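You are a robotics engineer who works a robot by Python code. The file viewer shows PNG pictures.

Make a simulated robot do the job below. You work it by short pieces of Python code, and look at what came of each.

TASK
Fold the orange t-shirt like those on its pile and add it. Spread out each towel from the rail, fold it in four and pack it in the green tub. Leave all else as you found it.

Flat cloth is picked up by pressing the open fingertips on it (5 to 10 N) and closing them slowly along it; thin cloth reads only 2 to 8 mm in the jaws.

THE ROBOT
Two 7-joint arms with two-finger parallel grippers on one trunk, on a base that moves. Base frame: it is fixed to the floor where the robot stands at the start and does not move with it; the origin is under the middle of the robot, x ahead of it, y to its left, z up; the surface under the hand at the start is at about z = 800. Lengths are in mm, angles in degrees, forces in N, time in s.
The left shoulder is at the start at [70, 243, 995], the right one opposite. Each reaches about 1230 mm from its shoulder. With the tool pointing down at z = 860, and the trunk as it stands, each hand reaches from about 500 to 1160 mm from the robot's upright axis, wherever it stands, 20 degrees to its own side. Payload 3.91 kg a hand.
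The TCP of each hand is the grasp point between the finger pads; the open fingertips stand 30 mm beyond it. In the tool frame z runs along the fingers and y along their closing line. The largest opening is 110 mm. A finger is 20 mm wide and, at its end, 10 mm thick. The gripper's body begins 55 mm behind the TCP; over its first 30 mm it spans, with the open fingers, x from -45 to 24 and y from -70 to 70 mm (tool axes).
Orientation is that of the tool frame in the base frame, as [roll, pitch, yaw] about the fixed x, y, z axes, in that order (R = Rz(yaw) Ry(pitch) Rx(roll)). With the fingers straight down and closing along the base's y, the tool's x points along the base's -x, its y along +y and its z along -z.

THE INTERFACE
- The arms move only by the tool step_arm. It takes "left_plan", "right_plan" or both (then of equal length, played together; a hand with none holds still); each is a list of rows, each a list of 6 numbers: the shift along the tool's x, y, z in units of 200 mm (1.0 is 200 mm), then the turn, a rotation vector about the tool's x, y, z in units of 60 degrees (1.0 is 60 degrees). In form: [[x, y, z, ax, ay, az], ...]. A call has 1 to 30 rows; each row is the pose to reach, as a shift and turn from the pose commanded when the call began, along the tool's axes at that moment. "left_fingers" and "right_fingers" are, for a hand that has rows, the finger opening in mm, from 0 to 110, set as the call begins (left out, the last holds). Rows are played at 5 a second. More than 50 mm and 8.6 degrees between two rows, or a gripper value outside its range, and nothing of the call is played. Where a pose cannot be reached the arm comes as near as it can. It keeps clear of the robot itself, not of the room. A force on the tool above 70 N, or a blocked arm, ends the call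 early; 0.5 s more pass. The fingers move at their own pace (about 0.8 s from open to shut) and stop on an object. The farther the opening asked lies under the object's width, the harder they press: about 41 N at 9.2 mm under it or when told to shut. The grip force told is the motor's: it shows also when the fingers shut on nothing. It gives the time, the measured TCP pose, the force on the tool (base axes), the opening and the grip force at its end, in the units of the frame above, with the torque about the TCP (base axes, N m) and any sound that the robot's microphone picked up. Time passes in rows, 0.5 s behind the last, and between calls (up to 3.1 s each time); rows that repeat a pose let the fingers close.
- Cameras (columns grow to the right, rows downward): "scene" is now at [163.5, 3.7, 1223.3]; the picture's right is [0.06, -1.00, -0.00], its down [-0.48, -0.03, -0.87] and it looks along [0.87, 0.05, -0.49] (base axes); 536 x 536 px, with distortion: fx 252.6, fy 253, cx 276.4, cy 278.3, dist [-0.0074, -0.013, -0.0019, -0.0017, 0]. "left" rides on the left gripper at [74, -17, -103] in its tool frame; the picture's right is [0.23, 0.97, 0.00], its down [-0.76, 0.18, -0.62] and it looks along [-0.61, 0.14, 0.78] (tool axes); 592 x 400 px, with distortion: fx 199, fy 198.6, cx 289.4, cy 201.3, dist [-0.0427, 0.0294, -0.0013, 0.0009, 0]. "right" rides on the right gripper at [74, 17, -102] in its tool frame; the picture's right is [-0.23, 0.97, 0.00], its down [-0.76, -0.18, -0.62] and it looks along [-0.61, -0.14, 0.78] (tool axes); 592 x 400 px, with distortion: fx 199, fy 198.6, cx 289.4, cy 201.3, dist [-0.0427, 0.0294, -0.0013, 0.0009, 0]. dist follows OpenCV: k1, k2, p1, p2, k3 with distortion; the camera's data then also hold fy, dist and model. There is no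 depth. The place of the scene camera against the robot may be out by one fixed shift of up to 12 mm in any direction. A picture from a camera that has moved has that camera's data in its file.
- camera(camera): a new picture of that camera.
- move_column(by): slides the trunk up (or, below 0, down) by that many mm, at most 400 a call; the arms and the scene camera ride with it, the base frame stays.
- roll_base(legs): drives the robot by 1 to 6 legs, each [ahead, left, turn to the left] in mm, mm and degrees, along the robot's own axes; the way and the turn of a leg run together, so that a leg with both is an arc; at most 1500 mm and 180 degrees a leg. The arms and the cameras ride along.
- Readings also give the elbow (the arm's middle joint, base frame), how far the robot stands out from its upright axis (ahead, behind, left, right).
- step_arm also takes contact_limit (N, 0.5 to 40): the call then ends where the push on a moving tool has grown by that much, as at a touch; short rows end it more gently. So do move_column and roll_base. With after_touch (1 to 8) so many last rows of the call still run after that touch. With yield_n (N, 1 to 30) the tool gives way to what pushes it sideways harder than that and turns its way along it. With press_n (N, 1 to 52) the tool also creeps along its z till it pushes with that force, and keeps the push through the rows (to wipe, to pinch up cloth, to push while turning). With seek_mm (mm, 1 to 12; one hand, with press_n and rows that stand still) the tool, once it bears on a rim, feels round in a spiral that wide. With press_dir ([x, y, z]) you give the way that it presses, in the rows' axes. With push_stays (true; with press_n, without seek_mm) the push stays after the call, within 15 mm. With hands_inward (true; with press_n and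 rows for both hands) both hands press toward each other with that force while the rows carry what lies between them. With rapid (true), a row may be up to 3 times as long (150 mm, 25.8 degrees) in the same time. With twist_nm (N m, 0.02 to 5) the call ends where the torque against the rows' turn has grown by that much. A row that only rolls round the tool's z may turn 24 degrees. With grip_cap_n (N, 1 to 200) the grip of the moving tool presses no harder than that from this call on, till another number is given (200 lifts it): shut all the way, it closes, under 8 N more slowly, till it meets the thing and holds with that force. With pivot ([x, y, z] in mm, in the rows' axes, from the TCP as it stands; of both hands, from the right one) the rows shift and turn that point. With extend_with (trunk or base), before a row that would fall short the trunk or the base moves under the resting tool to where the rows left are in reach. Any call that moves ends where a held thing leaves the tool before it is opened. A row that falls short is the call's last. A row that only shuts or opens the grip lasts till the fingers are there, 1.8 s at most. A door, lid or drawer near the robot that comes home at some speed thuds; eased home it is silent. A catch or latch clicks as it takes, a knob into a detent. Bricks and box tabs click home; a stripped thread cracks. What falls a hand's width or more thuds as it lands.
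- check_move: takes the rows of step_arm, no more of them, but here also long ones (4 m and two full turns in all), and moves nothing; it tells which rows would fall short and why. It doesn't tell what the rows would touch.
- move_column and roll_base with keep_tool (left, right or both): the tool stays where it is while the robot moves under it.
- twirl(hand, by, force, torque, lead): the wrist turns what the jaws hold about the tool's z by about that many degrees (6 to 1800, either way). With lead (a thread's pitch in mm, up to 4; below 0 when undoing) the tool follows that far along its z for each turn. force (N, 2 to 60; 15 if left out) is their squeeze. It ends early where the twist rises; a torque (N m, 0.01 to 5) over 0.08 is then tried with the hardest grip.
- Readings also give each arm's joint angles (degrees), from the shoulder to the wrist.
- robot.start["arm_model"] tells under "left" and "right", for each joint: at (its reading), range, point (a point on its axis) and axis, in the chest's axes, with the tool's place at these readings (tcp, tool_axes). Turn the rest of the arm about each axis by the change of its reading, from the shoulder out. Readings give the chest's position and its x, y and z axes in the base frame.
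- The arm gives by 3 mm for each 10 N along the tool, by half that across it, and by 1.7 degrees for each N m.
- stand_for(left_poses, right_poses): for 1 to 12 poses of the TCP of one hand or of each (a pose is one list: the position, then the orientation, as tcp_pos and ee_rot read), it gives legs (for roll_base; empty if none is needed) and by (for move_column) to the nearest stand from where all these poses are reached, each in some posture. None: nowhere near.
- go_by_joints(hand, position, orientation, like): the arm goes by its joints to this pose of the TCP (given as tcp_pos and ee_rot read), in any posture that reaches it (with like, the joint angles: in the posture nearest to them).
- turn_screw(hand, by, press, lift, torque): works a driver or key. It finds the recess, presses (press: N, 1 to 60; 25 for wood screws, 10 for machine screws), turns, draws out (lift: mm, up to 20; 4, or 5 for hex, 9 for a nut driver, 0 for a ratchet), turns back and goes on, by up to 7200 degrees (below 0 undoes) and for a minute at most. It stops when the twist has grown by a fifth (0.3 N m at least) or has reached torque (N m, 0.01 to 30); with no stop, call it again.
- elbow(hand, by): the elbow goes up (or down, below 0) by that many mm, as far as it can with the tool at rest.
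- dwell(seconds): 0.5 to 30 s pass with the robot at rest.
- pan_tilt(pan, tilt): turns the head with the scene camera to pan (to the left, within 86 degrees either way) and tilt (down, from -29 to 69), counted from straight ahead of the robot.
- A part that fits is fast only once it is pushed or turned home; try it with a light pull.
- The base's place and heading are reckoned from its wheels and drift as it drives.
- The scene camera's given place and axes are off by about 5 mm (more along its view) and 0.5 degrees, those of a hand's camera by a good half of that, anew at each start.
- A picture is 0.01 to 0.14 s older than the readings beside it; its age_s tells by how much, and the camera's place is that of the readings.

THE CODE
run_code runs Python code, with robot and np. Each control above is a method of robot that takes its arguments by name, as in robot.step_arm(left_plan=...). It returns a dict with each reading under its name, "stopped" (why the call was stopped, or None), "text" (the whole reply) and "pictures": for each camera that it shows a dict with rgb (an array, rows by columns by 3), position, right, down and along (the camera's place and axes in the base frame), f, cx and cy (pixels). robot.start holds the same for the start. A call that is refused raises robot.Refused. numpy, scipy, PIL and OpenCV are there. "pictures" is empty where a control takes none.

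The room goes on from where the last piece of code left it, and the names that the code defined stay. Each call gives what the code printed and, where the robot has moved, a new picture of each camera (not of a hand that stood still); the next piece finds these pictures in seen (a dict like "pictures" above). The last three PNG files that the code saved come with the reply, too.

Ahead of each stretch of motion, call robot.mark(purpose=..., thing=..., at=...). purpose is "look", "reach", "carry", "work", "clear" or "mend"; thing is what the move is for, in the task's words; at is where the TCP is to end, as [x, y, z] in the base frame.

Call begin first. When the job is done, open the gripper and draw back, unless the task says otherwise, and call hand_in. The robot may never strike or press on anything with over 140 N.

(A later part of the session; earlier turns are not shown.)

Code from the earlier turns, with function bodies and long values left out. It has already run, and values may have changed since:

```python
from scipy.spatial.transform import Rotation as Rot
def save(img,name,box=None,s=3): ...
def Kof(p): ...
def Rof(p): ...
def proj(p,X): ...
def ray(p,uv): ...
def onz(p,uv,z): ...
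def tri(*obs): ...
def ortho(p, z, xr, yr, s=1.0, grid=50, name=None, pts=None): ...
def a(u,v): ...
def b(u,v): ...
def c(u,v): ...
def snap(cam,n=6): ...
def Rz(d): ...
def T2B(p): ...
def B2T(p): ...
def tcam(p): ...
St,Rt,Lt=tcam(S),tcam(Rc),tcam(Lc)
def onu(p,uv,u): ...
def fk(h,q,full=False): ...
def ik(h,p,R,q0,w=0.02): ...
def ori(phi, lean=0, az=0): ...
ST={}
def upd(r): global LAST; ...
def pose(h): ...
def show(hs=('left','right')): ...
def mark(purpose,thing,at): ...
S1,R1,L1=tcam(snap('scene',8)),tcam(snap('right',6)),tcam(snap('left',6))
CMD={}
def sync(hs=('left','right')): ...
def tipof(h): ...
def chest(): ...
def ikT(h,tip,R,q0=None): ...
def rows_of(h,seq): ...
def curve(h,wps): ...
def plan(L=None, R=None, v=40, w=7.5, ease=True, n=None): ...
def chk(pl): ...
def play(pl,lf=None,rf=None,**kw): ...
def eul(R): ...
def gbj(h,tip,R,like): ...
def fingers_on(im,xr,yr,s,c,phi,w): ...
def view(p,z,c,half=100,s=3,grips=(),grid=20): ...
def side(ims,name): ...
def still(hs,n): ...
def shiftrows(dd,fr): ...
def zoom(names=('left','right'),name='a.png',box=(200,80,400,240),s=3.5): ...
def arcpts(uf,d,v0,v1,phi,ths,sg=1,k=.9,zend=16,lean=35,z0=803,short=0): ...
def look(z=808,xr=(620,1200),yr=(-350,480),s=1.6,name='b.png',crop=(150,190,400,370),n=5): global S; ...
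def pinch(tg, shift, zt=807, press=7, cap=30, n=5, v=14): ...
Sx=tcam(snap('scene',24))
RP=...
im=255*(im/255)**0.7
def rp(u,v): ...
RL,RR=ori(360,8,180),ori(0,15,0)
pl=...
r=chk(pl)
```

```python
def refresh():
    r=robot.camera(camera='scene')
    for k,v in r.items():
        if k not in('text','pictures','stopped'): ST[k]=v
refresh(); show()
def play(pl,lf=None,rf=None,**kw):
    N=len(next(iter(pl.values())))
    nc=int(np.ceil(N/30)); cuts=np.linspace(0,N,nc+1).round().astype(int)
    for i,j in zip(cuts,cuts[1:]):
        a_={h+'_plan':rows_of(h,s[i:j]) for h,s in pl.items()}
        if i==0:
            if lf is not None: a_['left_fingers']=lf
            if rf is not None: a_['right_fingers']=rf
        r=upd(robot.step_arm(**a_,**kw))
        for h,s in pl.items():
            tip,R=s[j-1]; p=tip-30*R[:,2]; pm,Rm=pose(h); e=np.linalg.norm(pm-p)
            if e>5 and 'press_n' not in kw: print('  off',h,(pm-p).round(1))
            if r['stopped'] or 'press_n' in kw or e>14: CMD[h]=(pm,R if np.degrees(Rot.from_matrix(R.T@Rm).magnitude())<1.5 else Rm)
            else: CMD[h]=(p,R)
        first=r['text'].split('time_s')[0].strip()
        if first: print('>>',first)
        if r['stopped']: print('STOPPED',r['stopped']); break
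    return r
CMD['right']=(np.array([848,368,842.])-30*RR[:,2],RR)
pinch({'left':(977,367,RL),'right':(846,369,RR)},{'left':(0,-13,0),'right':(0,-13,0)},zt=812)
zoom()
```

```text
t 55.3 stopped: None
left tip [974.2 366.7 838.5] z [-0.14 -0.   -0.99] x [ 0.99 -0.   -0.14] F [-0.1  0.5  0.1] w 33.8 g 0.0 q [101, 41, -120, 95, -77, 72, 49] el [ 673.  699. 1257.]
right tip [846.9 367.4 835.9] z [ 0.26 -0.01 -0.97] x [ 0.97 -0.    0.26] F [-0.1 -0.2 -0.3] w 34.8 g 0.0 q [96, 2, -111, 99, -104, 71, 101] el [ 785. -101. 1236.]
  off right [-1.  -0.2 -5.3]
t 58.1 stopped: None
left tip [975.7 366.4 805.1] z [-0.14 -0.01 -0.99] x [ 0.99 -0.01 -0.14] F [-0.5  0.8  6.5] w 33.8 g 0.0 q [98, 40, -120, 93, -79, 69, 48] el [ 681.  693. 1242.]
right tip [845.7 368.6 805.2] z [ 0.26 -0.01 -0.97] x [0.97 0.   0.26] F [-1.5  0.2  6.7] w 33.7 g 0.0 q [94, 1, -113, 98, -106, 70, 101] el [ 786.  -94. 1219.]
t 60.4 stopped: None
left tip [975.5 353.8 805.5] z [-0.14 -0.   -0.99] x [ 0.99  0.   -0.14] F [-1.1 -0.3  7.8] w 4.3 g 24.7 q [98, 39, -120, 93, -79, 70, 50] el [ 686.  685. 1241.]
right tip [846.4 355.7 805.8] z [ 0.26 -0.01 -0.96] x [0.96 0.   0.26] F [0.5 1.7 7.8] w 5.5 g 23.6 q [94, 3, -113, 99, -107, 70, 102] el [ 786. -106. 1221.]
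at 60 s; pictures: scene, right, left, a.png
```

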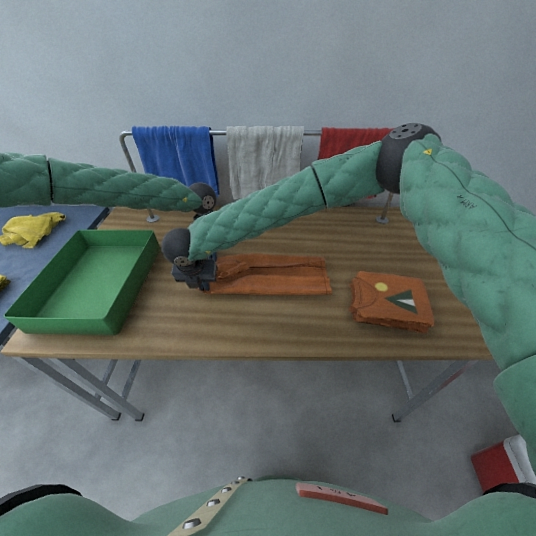

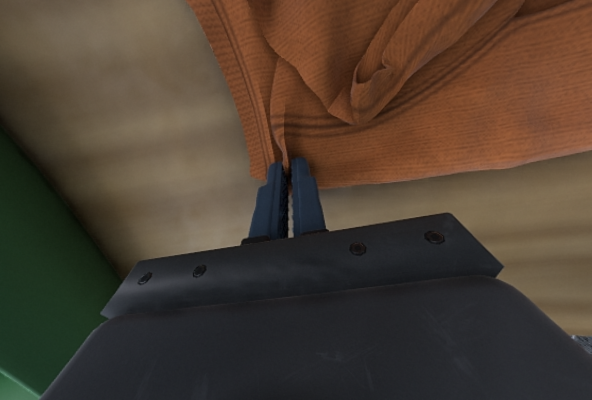

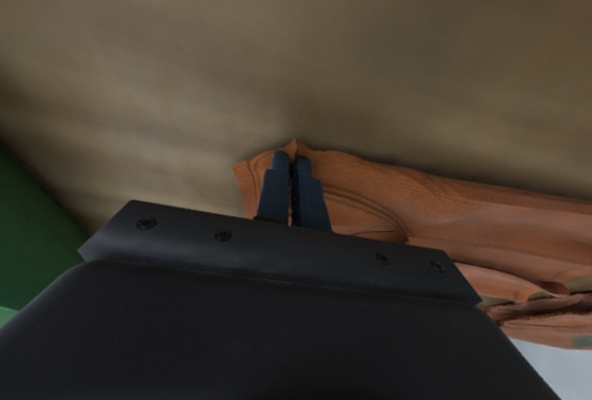

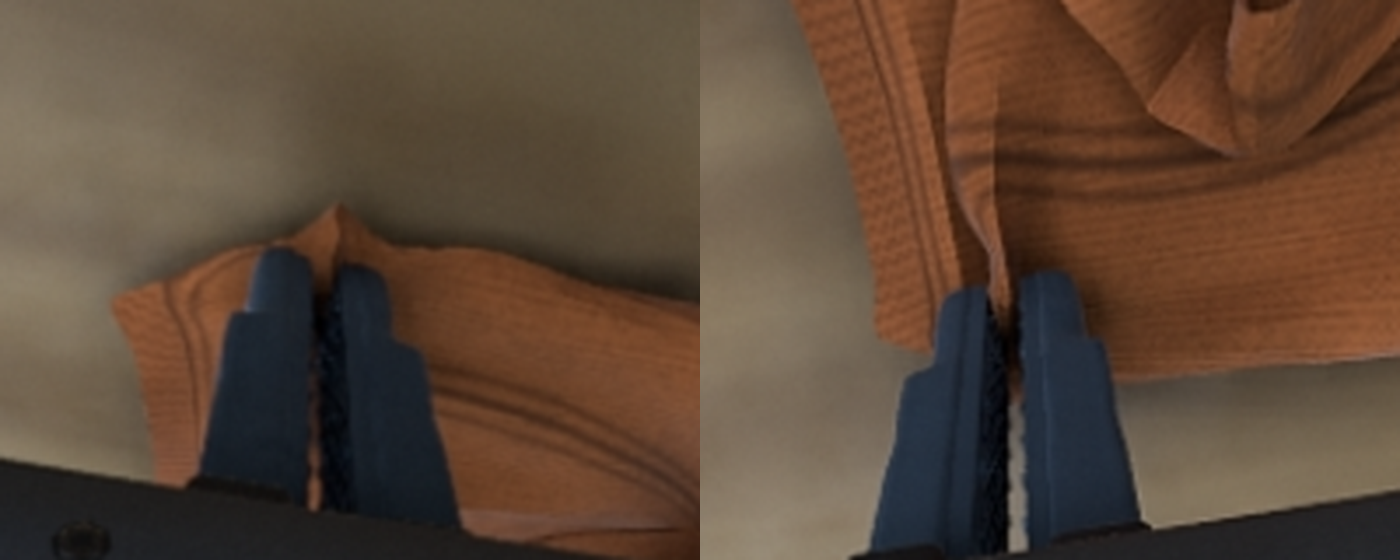

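```python
def Rx(d): return Rot.from_euler('x',d,degrees=True).as_matrix()
def Ry(d): return Rot.from_euler('y',d,degrees=True).as_matrix()
path=[(338,832,0),(292,897,0),(232,952,4),(180,970,10),(128,950,17),(75,905,24),(35,865,30)]
mark('work','orange t-shirt',(970,-5,865))
pl=plan(L=[((976-6*i/6,v,z),Rx(al)@RL) for i,(v,z,al) in enumerate(path)],R=[((845-5*i/6,v,z),Rx(al)@RR) for i,(v,z,al) in enumerate(path)],v=26)
r=chk(pl)
if 'every row' in r['text']:
    play(pl); show(); look()
```

```text
rows 19 every row is in reach
t 65.6 stopped: None
left tip [969.6  35.3 862.7] z [-0.14  0.49 -0.86] x [ 0.99  0.07 -0.12] F [-0.4 -0.   0.5] w 4.1 g 22.7 q [100, -1, -122, 74, -74, 93, 70] el [ 782.  331. 1280.]
right tip [839.5  35.8 864.1] z [ 0.26  0.48 -0.84] x [ 0.97 -0.13  0.22] F [ 0.3 -0.4 -0.4] w 4.8 g 23.3 q [91, 52, -109, 125, -111, 43, 84] el [ 606. -517. 1196.]
at 66 s; pictures: scene, right, left, a.png, b.png
```

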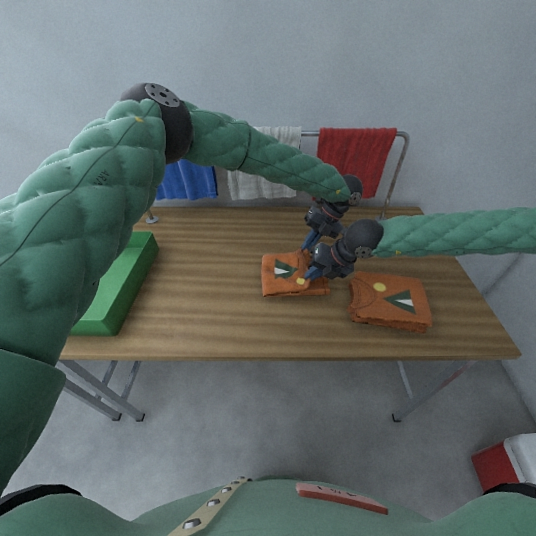

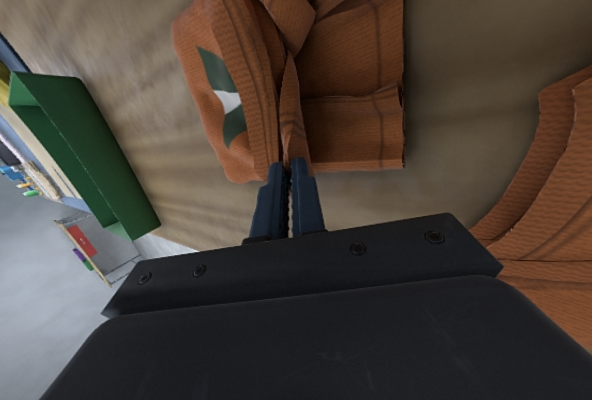

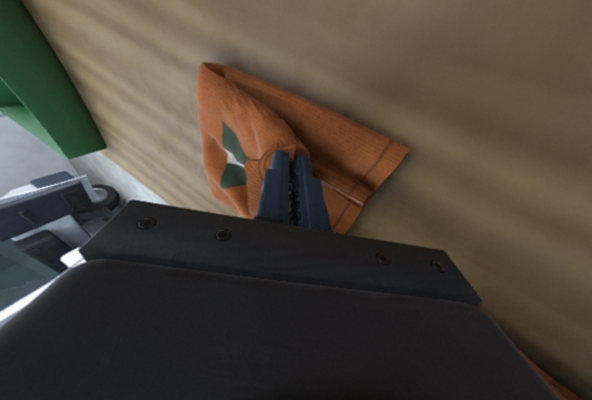

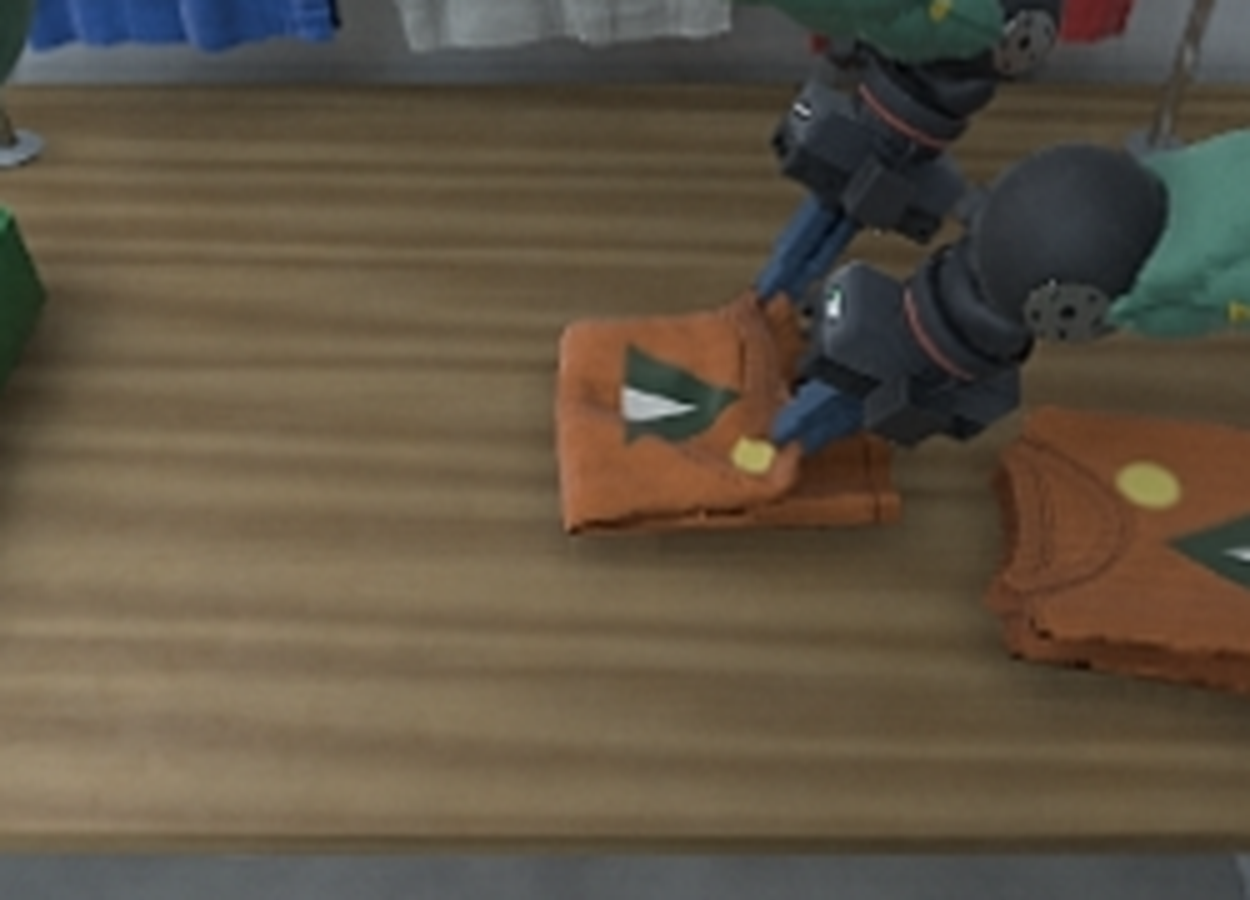

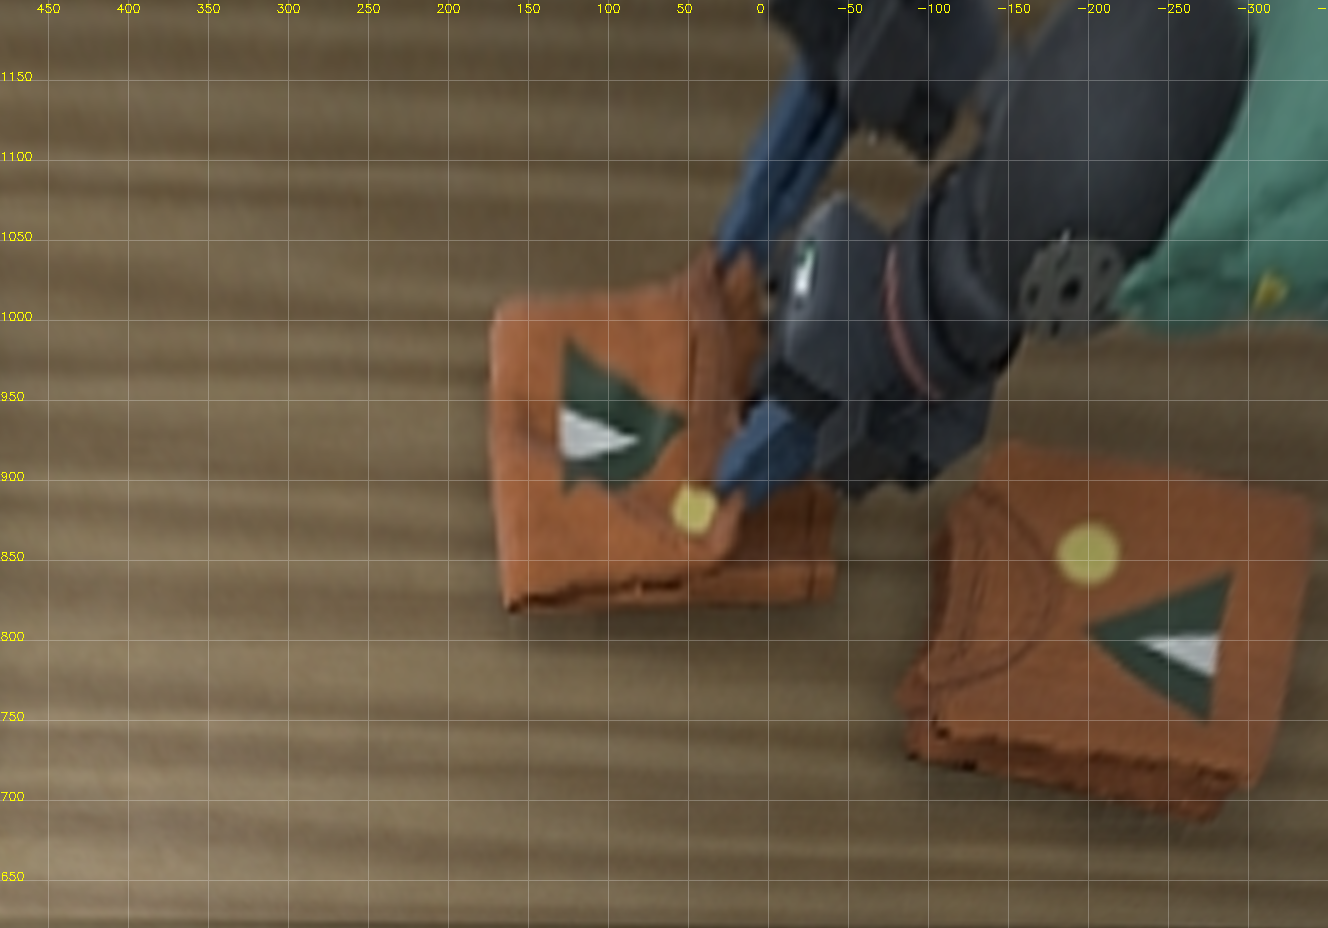

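```python
path=[(15,846,35),(2,836,39)]
pl=plan(L=[((971,v,z),Rx(al)@RL) for v,z,al in path],R=[((838,v,z),Rx(al)@RR) for v,z,al in path],v=14)
chk(pl); play(pl); show()
mark('clear','orange t-shirt',(1010,-50,935))
pl=plan(L=[((971,-32,841),Rx(39)@RL),((985,-55,875),Rx(25)@RL),((1010,-45,915),ori(325,10,160))],
        R=[((838,-32,841),Rx(39)@RR),((825,-55,875),Rx(25)@RR),((800,-45,915),ori(-25,18,20))],v=[14,25,30])
for h in pl: pl[h]=[tipof(h)]*2+pl[h]
r=chk(pl)
play(pl,lf=32,rf=32); show(); look(z=818)
```

```text
rows 5 every row is in reach
t 67.4 stopped: None
left tip [970.5   3.1 833.4] z [-0.13  0.62 -0.77] x [ 0.99  0.08 -0.1 ] F [-0.9  0.3  0.9] w 4.0 g 22.6 q [97, -8, -126, 65, -74, 99, 70] el [ 776.  259. 1245.]
right tip [837.7   2.  835.9] z [ 0.26  0.61 -0.75] x [ 0.97 -0.16  0.2 ] F [0.5 0.  0. ] w 4.7 g 23.5 q [87, 57, -110, 123, -107, 31, 75] el [ 562. -552. 1171.]
rows 14 every row is in reach
t 71.7 stopped: None
left tip [1010.1  -44.6  912.6] z [-0.16  0.06 -0.98] x [ 0.81 -0.57 -0.17] F [ 0.1  0.  -0.2] w 32.0 g 0.0 q [96, 4, -107, 70, -72, 83, 28] el [ 787.  368. 1248.]
right tip [799.  -45.  914.4] z [ 0.29  0.1  -0.95] x [ 0.87 -0.44  0.22] F [-0.  -0.6 -0.4] w 31.7 g 0.0 q [100, 54, -111, 133, -111, 68, 108] el [ 587. -531. 1249.]
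at 72 s; pictures: scene, right, left, a.png, b.png
```

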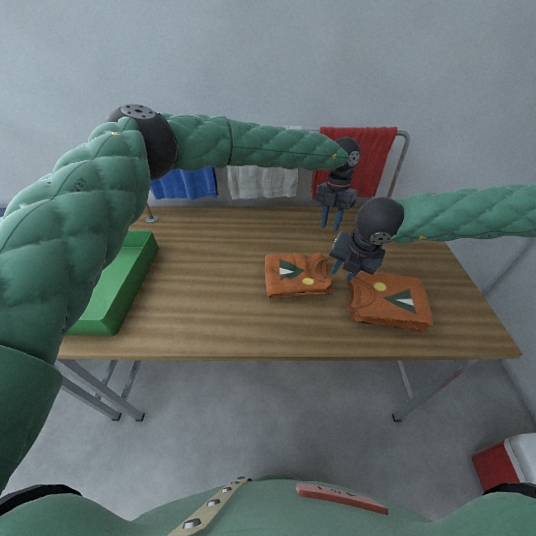

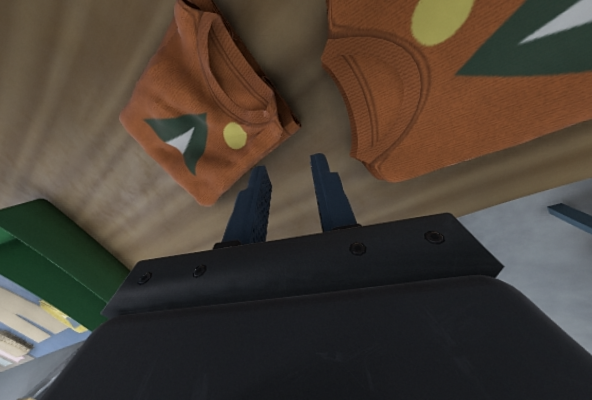

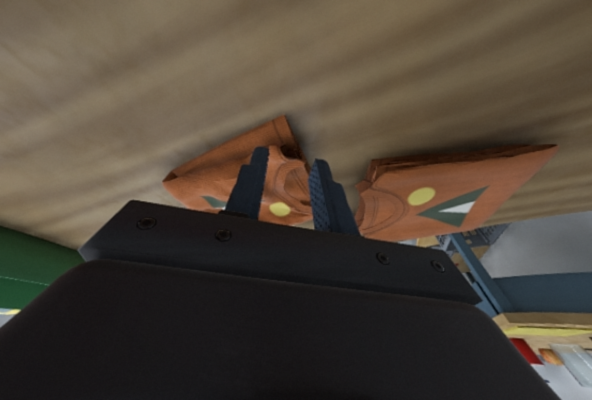

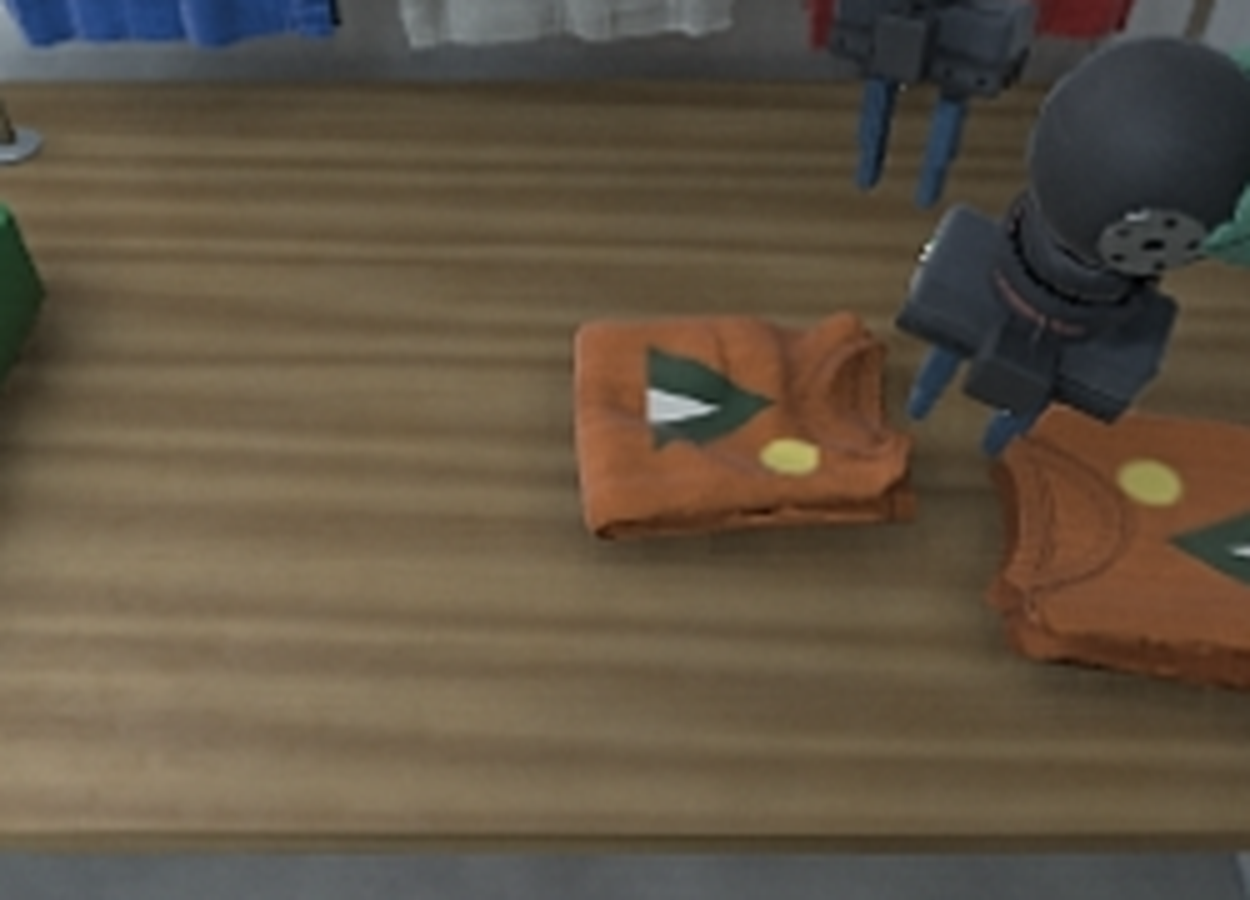

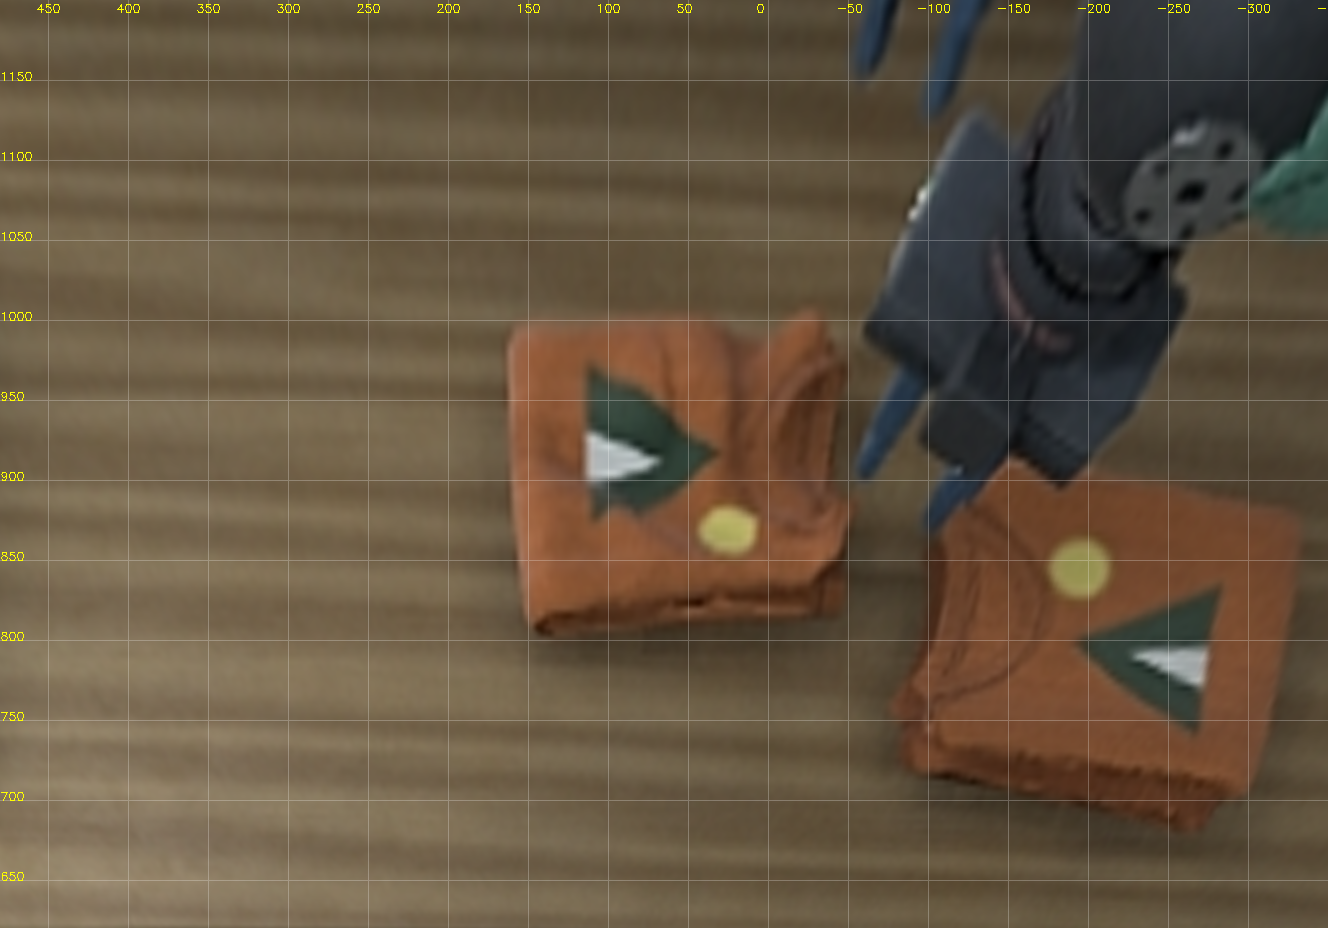

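```python
L3,R3=tcam(snap('left',4)),tcam(snap('right',4))
save(np.rot90(L3['rgb'],2),'a.png',(240,150,440,300),6)
save(np.rot90(R3['rgb'],2),'b.png',(270,180,490,400),5)
side([view(R3,810,(900,50),130,2.7),view(R3,830,(900,50),130,2.7)],'c.png')
# carry postures
C0=np.array([903,58,0.]); C1=np.array([793,-198,0.])
def carry(off,lean,f,lift=0,yawtot=170.5):
    al=yawtot*f; C=C0+(C1-C0)*f; Q=Rz(al)
    return {'left':(C+Q@np.array([68,-65,812.+lift]),Q@ori(270-off,lean,180-off)),'right':(C+Q@np.array([-68,-65,812.+lift]),Q@ori(-90+off,lean,off))}
for off in (20,30,40):
    q={h:np.array(ST[h+'_joint angles']) for h in('left','right')}
    for f in (0,.25,.5,.75,1):
        c_=carry(off,25,f,0 if f==0 else 40 if f==1 else 150); s=''
        for h in q:
            q[h],e1,e2=ikT(h,*c_[h],q[h]); s+=f' {q[h].round().astype(int).tolist()} {e1:.0f} {e2:.0f}'
        print(off,f,s)
```

```text
20 0  [85, 3, -104, 64, -72, 94, -51] 0 0 [82, 50, -105, 126, -130, 65, 157] 0 0
20 0.25  [93, 12, -99, 74, -60, 85, -8] 0 0 [88, 63, -91, 120, -90, 63, 84] 0 0
20 0.5  [97, 21, -104, 94, -65, 61, 40] 0 0 [84, 59, -86, 105, -71, 77, 28] 0 0
20 0.75  [104, 21, -109, 113, -93, 49, 112] 0 0 [85, 52, -86, 97, -69, 95, -12] 0 0
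20 1  [75, 8, -94, 115, -131, 86, 169] 0 0 [81, 48, -93, 100, -81, 100, -48] 0 0
30 0  [86, 2, -106, 63, -74, 95, -60] 0 0 [83, 51, -106, 126, -127, 60, 145] 0 0
30 0.25  [94, 10, -101, 72, -59, 89, -18] 0 0 [88, 62, -91, 118, -85, 64, 71] 0 0
30 0.5  [97, 20, -104, 91, -61, 65, 28] 0 0 [85, 58, -87, 103, -69, 81, 18] 0 0
30 0.75  [104, 21, -109, 111, -86, 48, 97] 0 0 [86, 50, -88, 96, -70, 99, -21] 0 0
30 1  [89, 8, -106, 116, -124, 69, 168] 0 0 [82, 47, -95, 100, -84, 101, -56] 0 0
40 0  [87, 1, -108, 64, -75, 96, -68] 0 0 [85, 52, -108, 125, -123, 55, 133] 0 0
40 0.25  [95, 9, -102, 70, -60, 92, -28] 0 0 [88, 62, -92, 116, -80, 65, 59] 0 0
40 0.5  [98, 18, -104, 89, -58, 69, 17] 0 0 [86, 56, -89, 101, -68, 85, 8] 0 0
40 0.75  [105, 20, -111, 109, -77, 46, 81] 0 0 [87, 49, -90, 95, -71, 101, -30] 0 0
40 1  [89, 9, -106, 116, -122, 64, 157] 0 0 [84, 46, -98, 101, -86, 102, -65] 0 0
at 72 s; pictures: a.png, b.png, c.png
```

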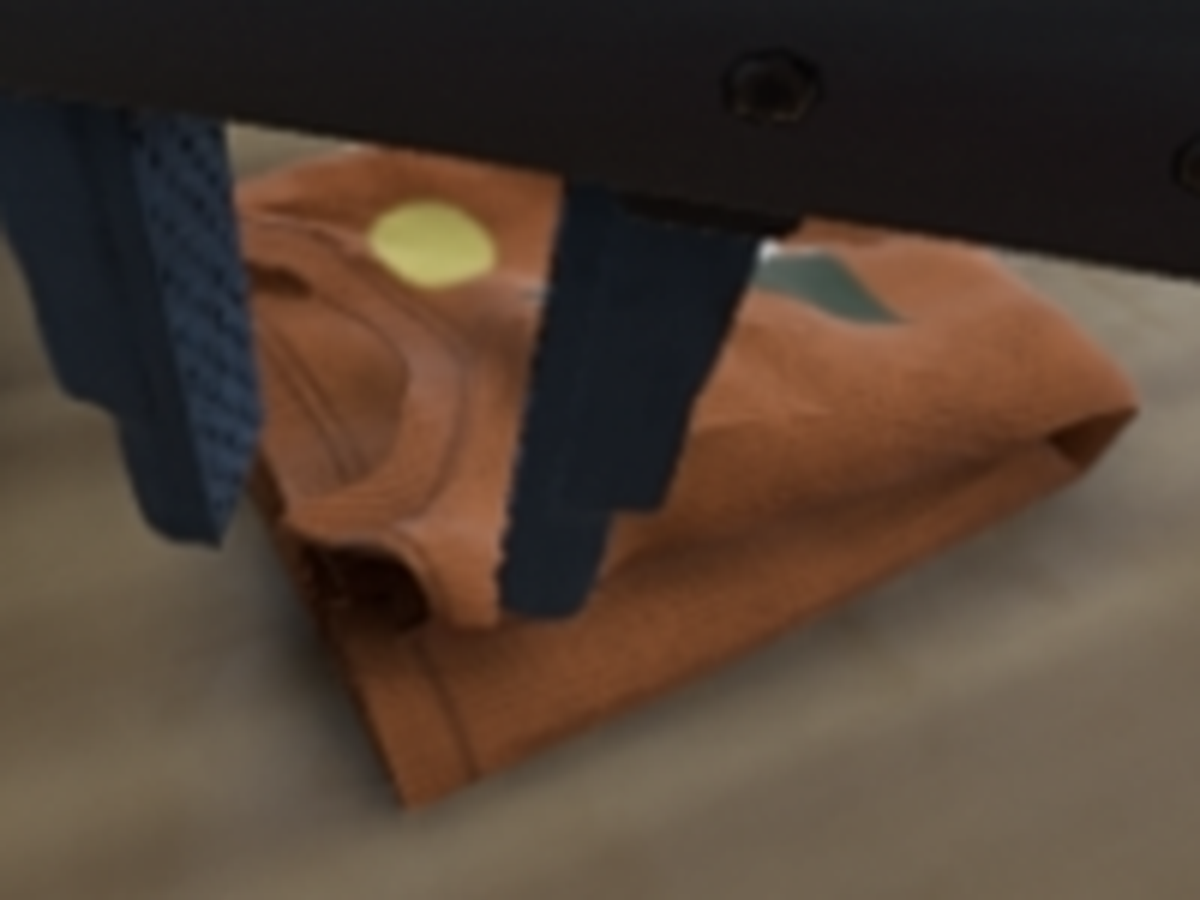

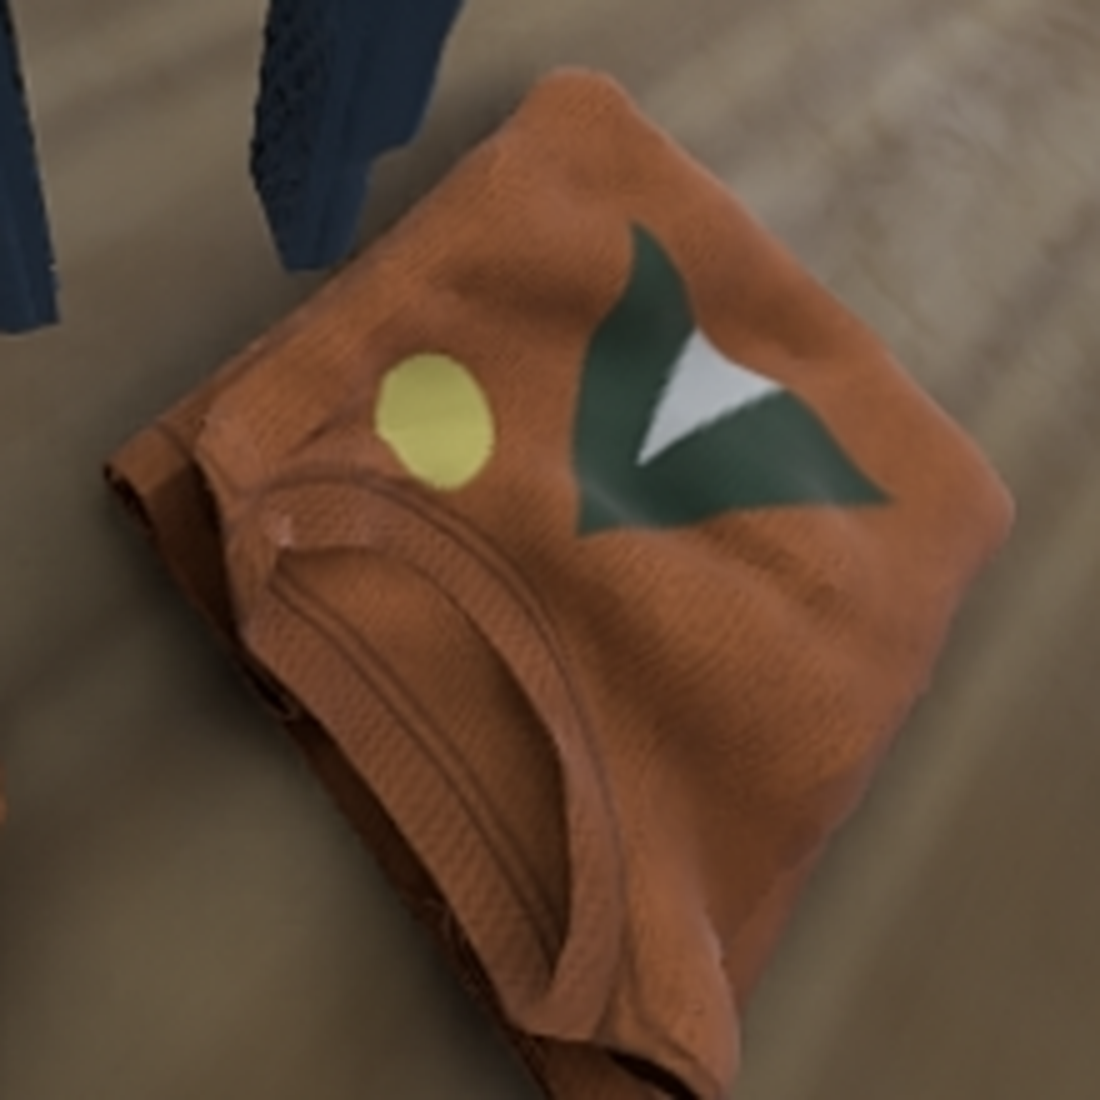

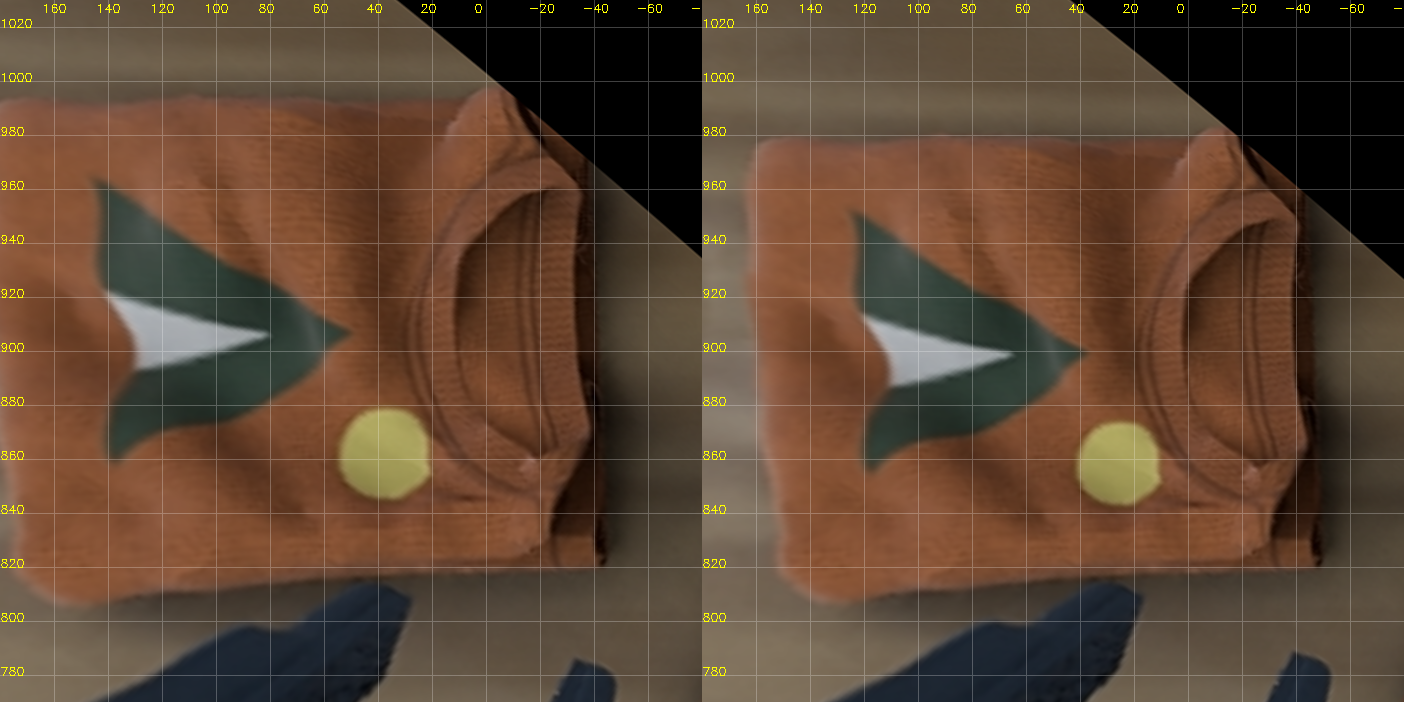

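```python
OL,OR,LEAN=28,22,18
GL,GR=ori(270-OL,LEAN,180-OL),ori(-90+OR,LEAN,OR)
M0=np.array([904,4,0.]); 
def cpose(M,z,al,half=66,lag=0):
    Q=Rz(al); M=np.array([M[0],M[1],z])
    return (M+Q@np.array([half,0,0]),Rz(-lag)@Q@GL),(M+Q@np.array([-half,0,0]),Q@GR)
ax=Rz(170.5)@np.array([0,1,0.])   # collar->fold direction on the pile
Mend=np.array([793,-203,0.])-ax*56
print(Mend,ax)
W=[cpose(M0,850,0,78),cpose(M0,812,0,78),cpose(M0,812,0),cpose(M0+[0,30,0],920,0),cpose((895,0),1010,25),cpose((870,-80),1025,70),cpose((830,-160),1025,120,lag=5),cpose(Mend+ax*90,1010,165,lag=12),cpose(Mend+ax*45,920,170.5,lag=12),cpose(Mend,855,170.5,lag=12)]
r=robot.check_move(left_plan=rows_of('left',[w[0] for w in W]),right_plan=rows_of('right',[w[1] for w in W])); print(r['text'])
```

```text
[ 802.24266593 -147.76800631    0.        ] [-0.16504761 -0.9862856   0.        ]
every row is in reach
at 72 s; pictures: scene
```

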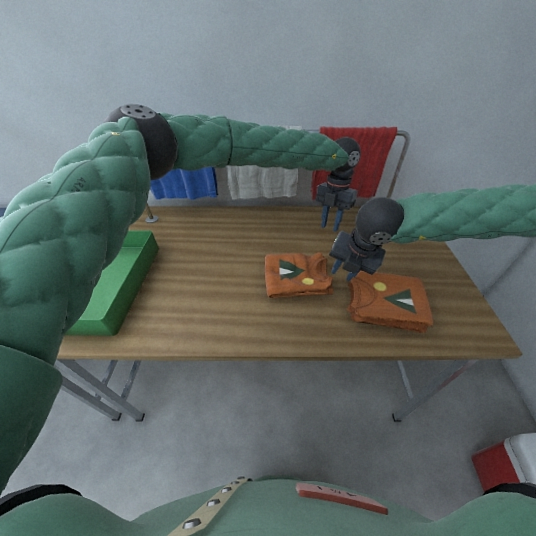

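```python
mark('reach','orange t-shirt',(984,0,838))
pl=plan(L=[((985,-5,885),ori(260,16,155)),((976,3,855),GL)],R=[((820,-12,885),ori(-55,18,22)),((831,3,855),GR)],v=25)
chk(pl); play(pl,lf=42,rf=38); show()
L3,R3=tcam(snap('left',3)),tcam(snap('right',3))
side([view(L3,808,(950,20),90,3.8,[((976,3),270-OL,40)]),view(R3,808,(860,20),90,3.8,[((831,3),-90+OR,36)])],'b.png')
```

```text
rows 13 every row is in reach
t 74.7 stopped: None
left tip [975.2   3.6 852.7] z [-0.27  0.14 -0.95] x [-0.47 -0.88  0.  ] F [0.1 0.2 0.3] w 42.0 g 0.0 q [90, 7, -104, 73, -76, 90, -54] el [ 788.  402. 1187.]
right tip [830.6   3.4 854.5] z [ 0.29  0.11 -0.95] x [ 0.37 -0.93  0.01] F [ 0.1 -0.5  0. ] w 37.7 g 0.1 q [91, 47, -107, 126, -117, 68, 153] el [ 637. -488. 1194.]
at 75 s; pictures: scene, right, left, b.png
```

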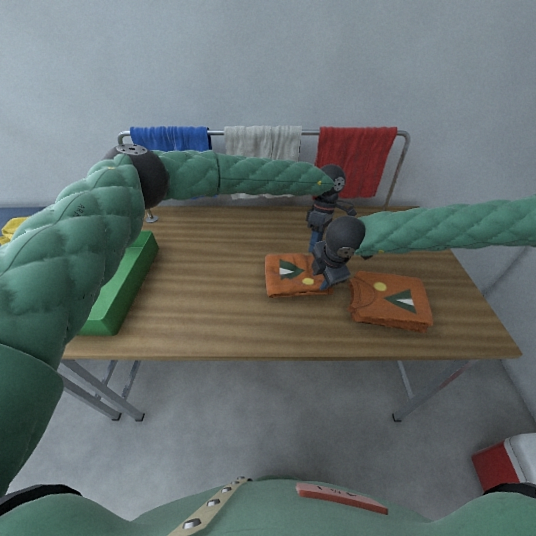

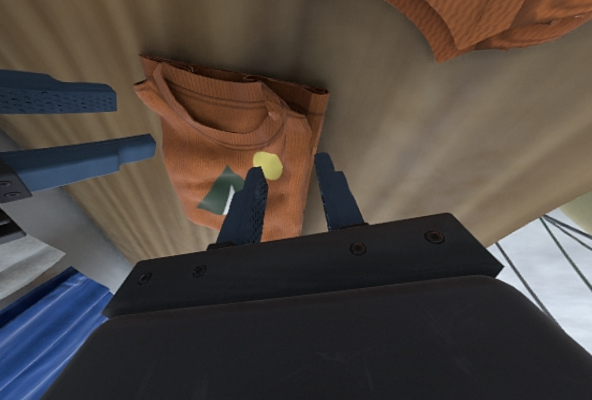

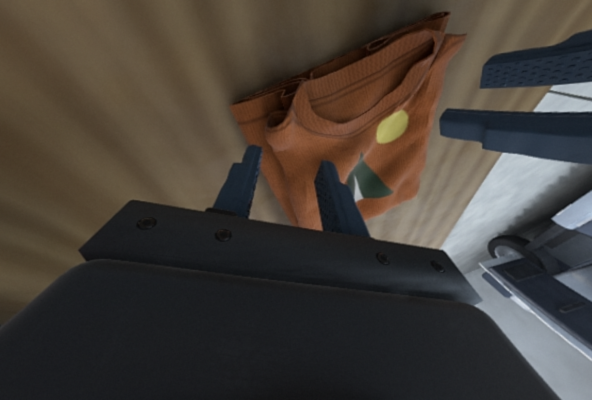

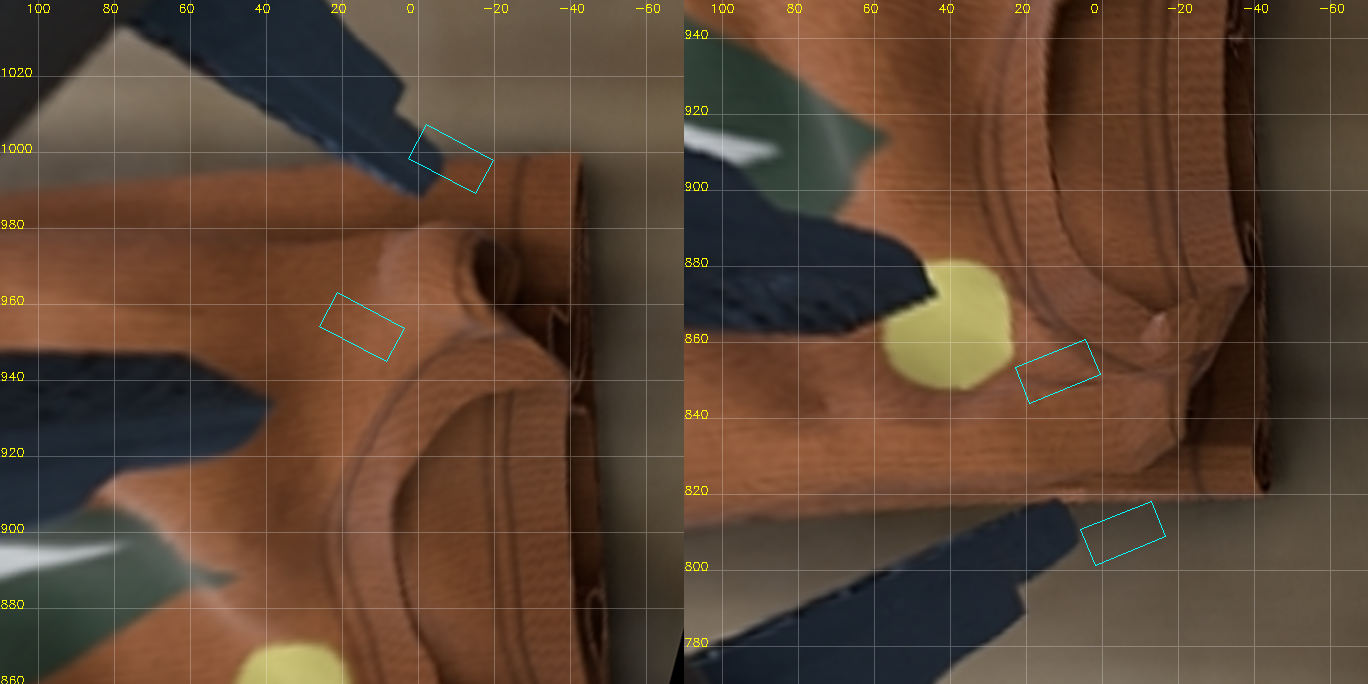

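```python
pl=plan(L=[((986,1,818),GL)],R=[((830,2,815),GR)],v=13)
play(pl,lf=52,rf=40)
play(still(('left','right'),5),press_n=6); show()
dl=np.array([np.cos(np.radians(180-OL)),np.sin(np.radians(180-OL)),0]); dr=np.array([np.cos(np.radians(OR)),np.sin(np.radians(OR)),0])
mark('work','orange t-shirt',(980,3,835))
play(shiftrows({'left':dl*15+[0,0,-5.5],'right':dr*9+[0,0,-4]},[.3,.55,.8,1,1,1]),lf=0,rf=0,press_n=6,grip_cap_n=35); show()
zoom(box=(180,20,440,240),s=2.7)
```

```text
t 77.3 stopped: None
left tip [984.6   2.1 811.1] z [-0.27  0.14 -0.95] x [-0.47 -0.88 -0.  ] F [ 2.2 -1.4  5. ] w 52.1 g 0.1 q [87, 6, -105, 70, -78, 88, -56] el [ 787.  390. 1163.]
right tip [831.4   2.4 808.4] z [ 0.28  0.11 -0.95] x [ 0.37 -0.93  0.01] F [-2.4 -1.1  5.7] w 40.7 g 0.3 q [87, 46, -109, 124, -121, 66, 154] el [ 640. -483. 1170.]
t 79.5 stopped: None
left tip [970.6  10.  807.6] z [-0.27  0.15 -0.95] x [-0.47 -0.88 -0.  ] F [-1.3  1.9  5.7] w 5.5 g 37.8 q [87, 7, -105, 72, -78, 88, -54] el [ 787.  400. 1162.]
right tip [840.4   6.8 806.6] z [ 0.3   0.12 -0.95] x [ 0.37 -0.93  0.  ] F [2.5 1.3 7.2] w 7.2 g 33.8 q [87, 46, -108, 123, -122, 65, 154] el [ 643. -479. 1166.]
at 81 s; pictures: scene, right, left, a.png
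```

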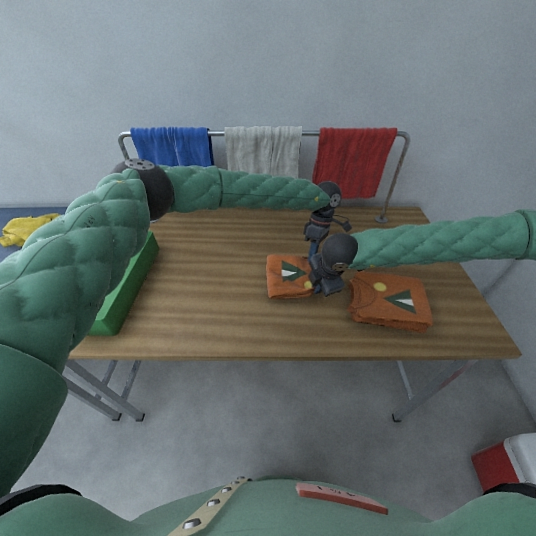

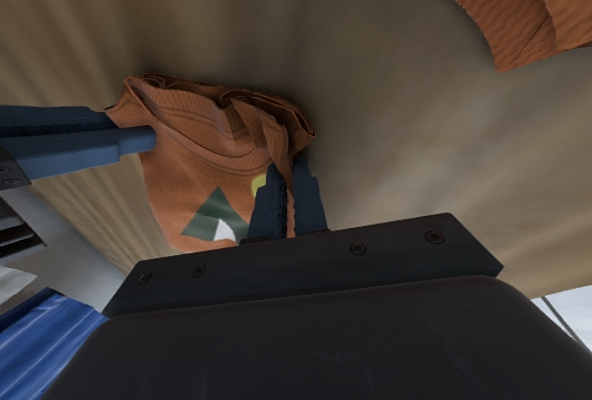

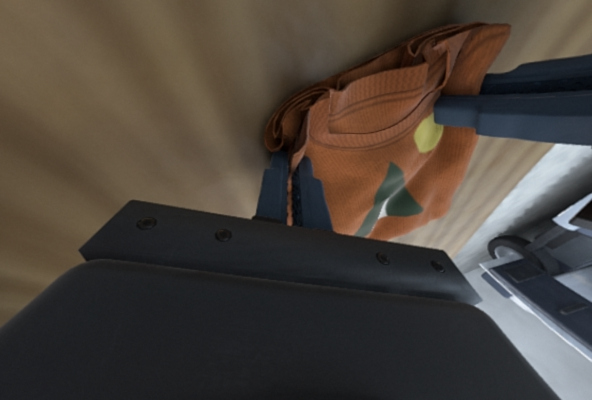

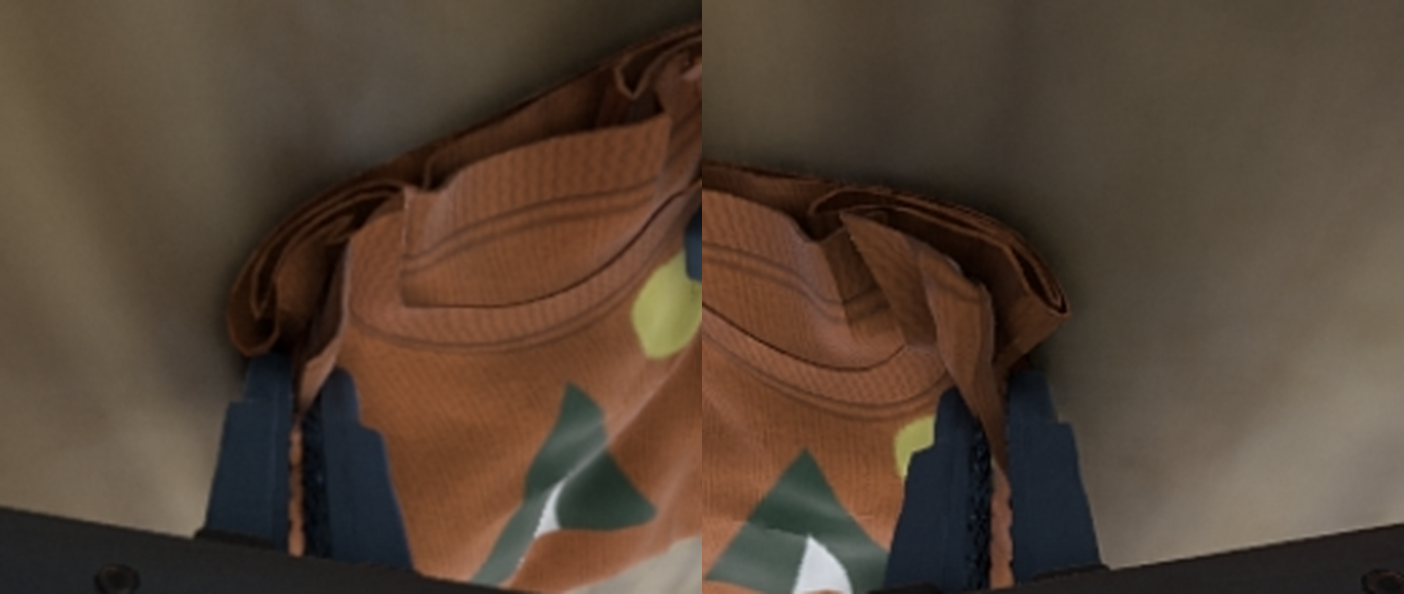

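```python
mark('carry','orange t-shirt',(802,-148,885))
M0=np.array([905.5,8.5,0])
W=[cpose(M0+[0,8,0],845,0,66),cpose(M0+[0,25,0],895,0,66)]
pl=plan(L=[w[0] for w in W],R=[w[1] for w in W],v=22)
play(pl); show()
save(snap('scene',3)['rgb'],'a.png',(230,170,400,320),7)
```

```text
t 83.1 stopped: None
left tip [972.1  33.1 892.7] z [-0.27  0.15 -0.95] x [-0.47 -0.88 -0.  ] F [-1.3  0.4 -0.1] w 5.4 g 36.5 q [92, 11, -103, 77, -75, 92, -53] el [ 785.  435. 1209.]
right tip [839.8  32.8 892.2] z [ 0.29  0.11 -0.95] x [ 0.37 -0.93  0.01] F [ 1.  -0.6 -0.7] w 6.7 g 32.3 q [93, 44, -105, 126, -113, 70, 154] el [ 656. -467. 1212.]
at 85 s; pictures: scene, right, left, a.png
```

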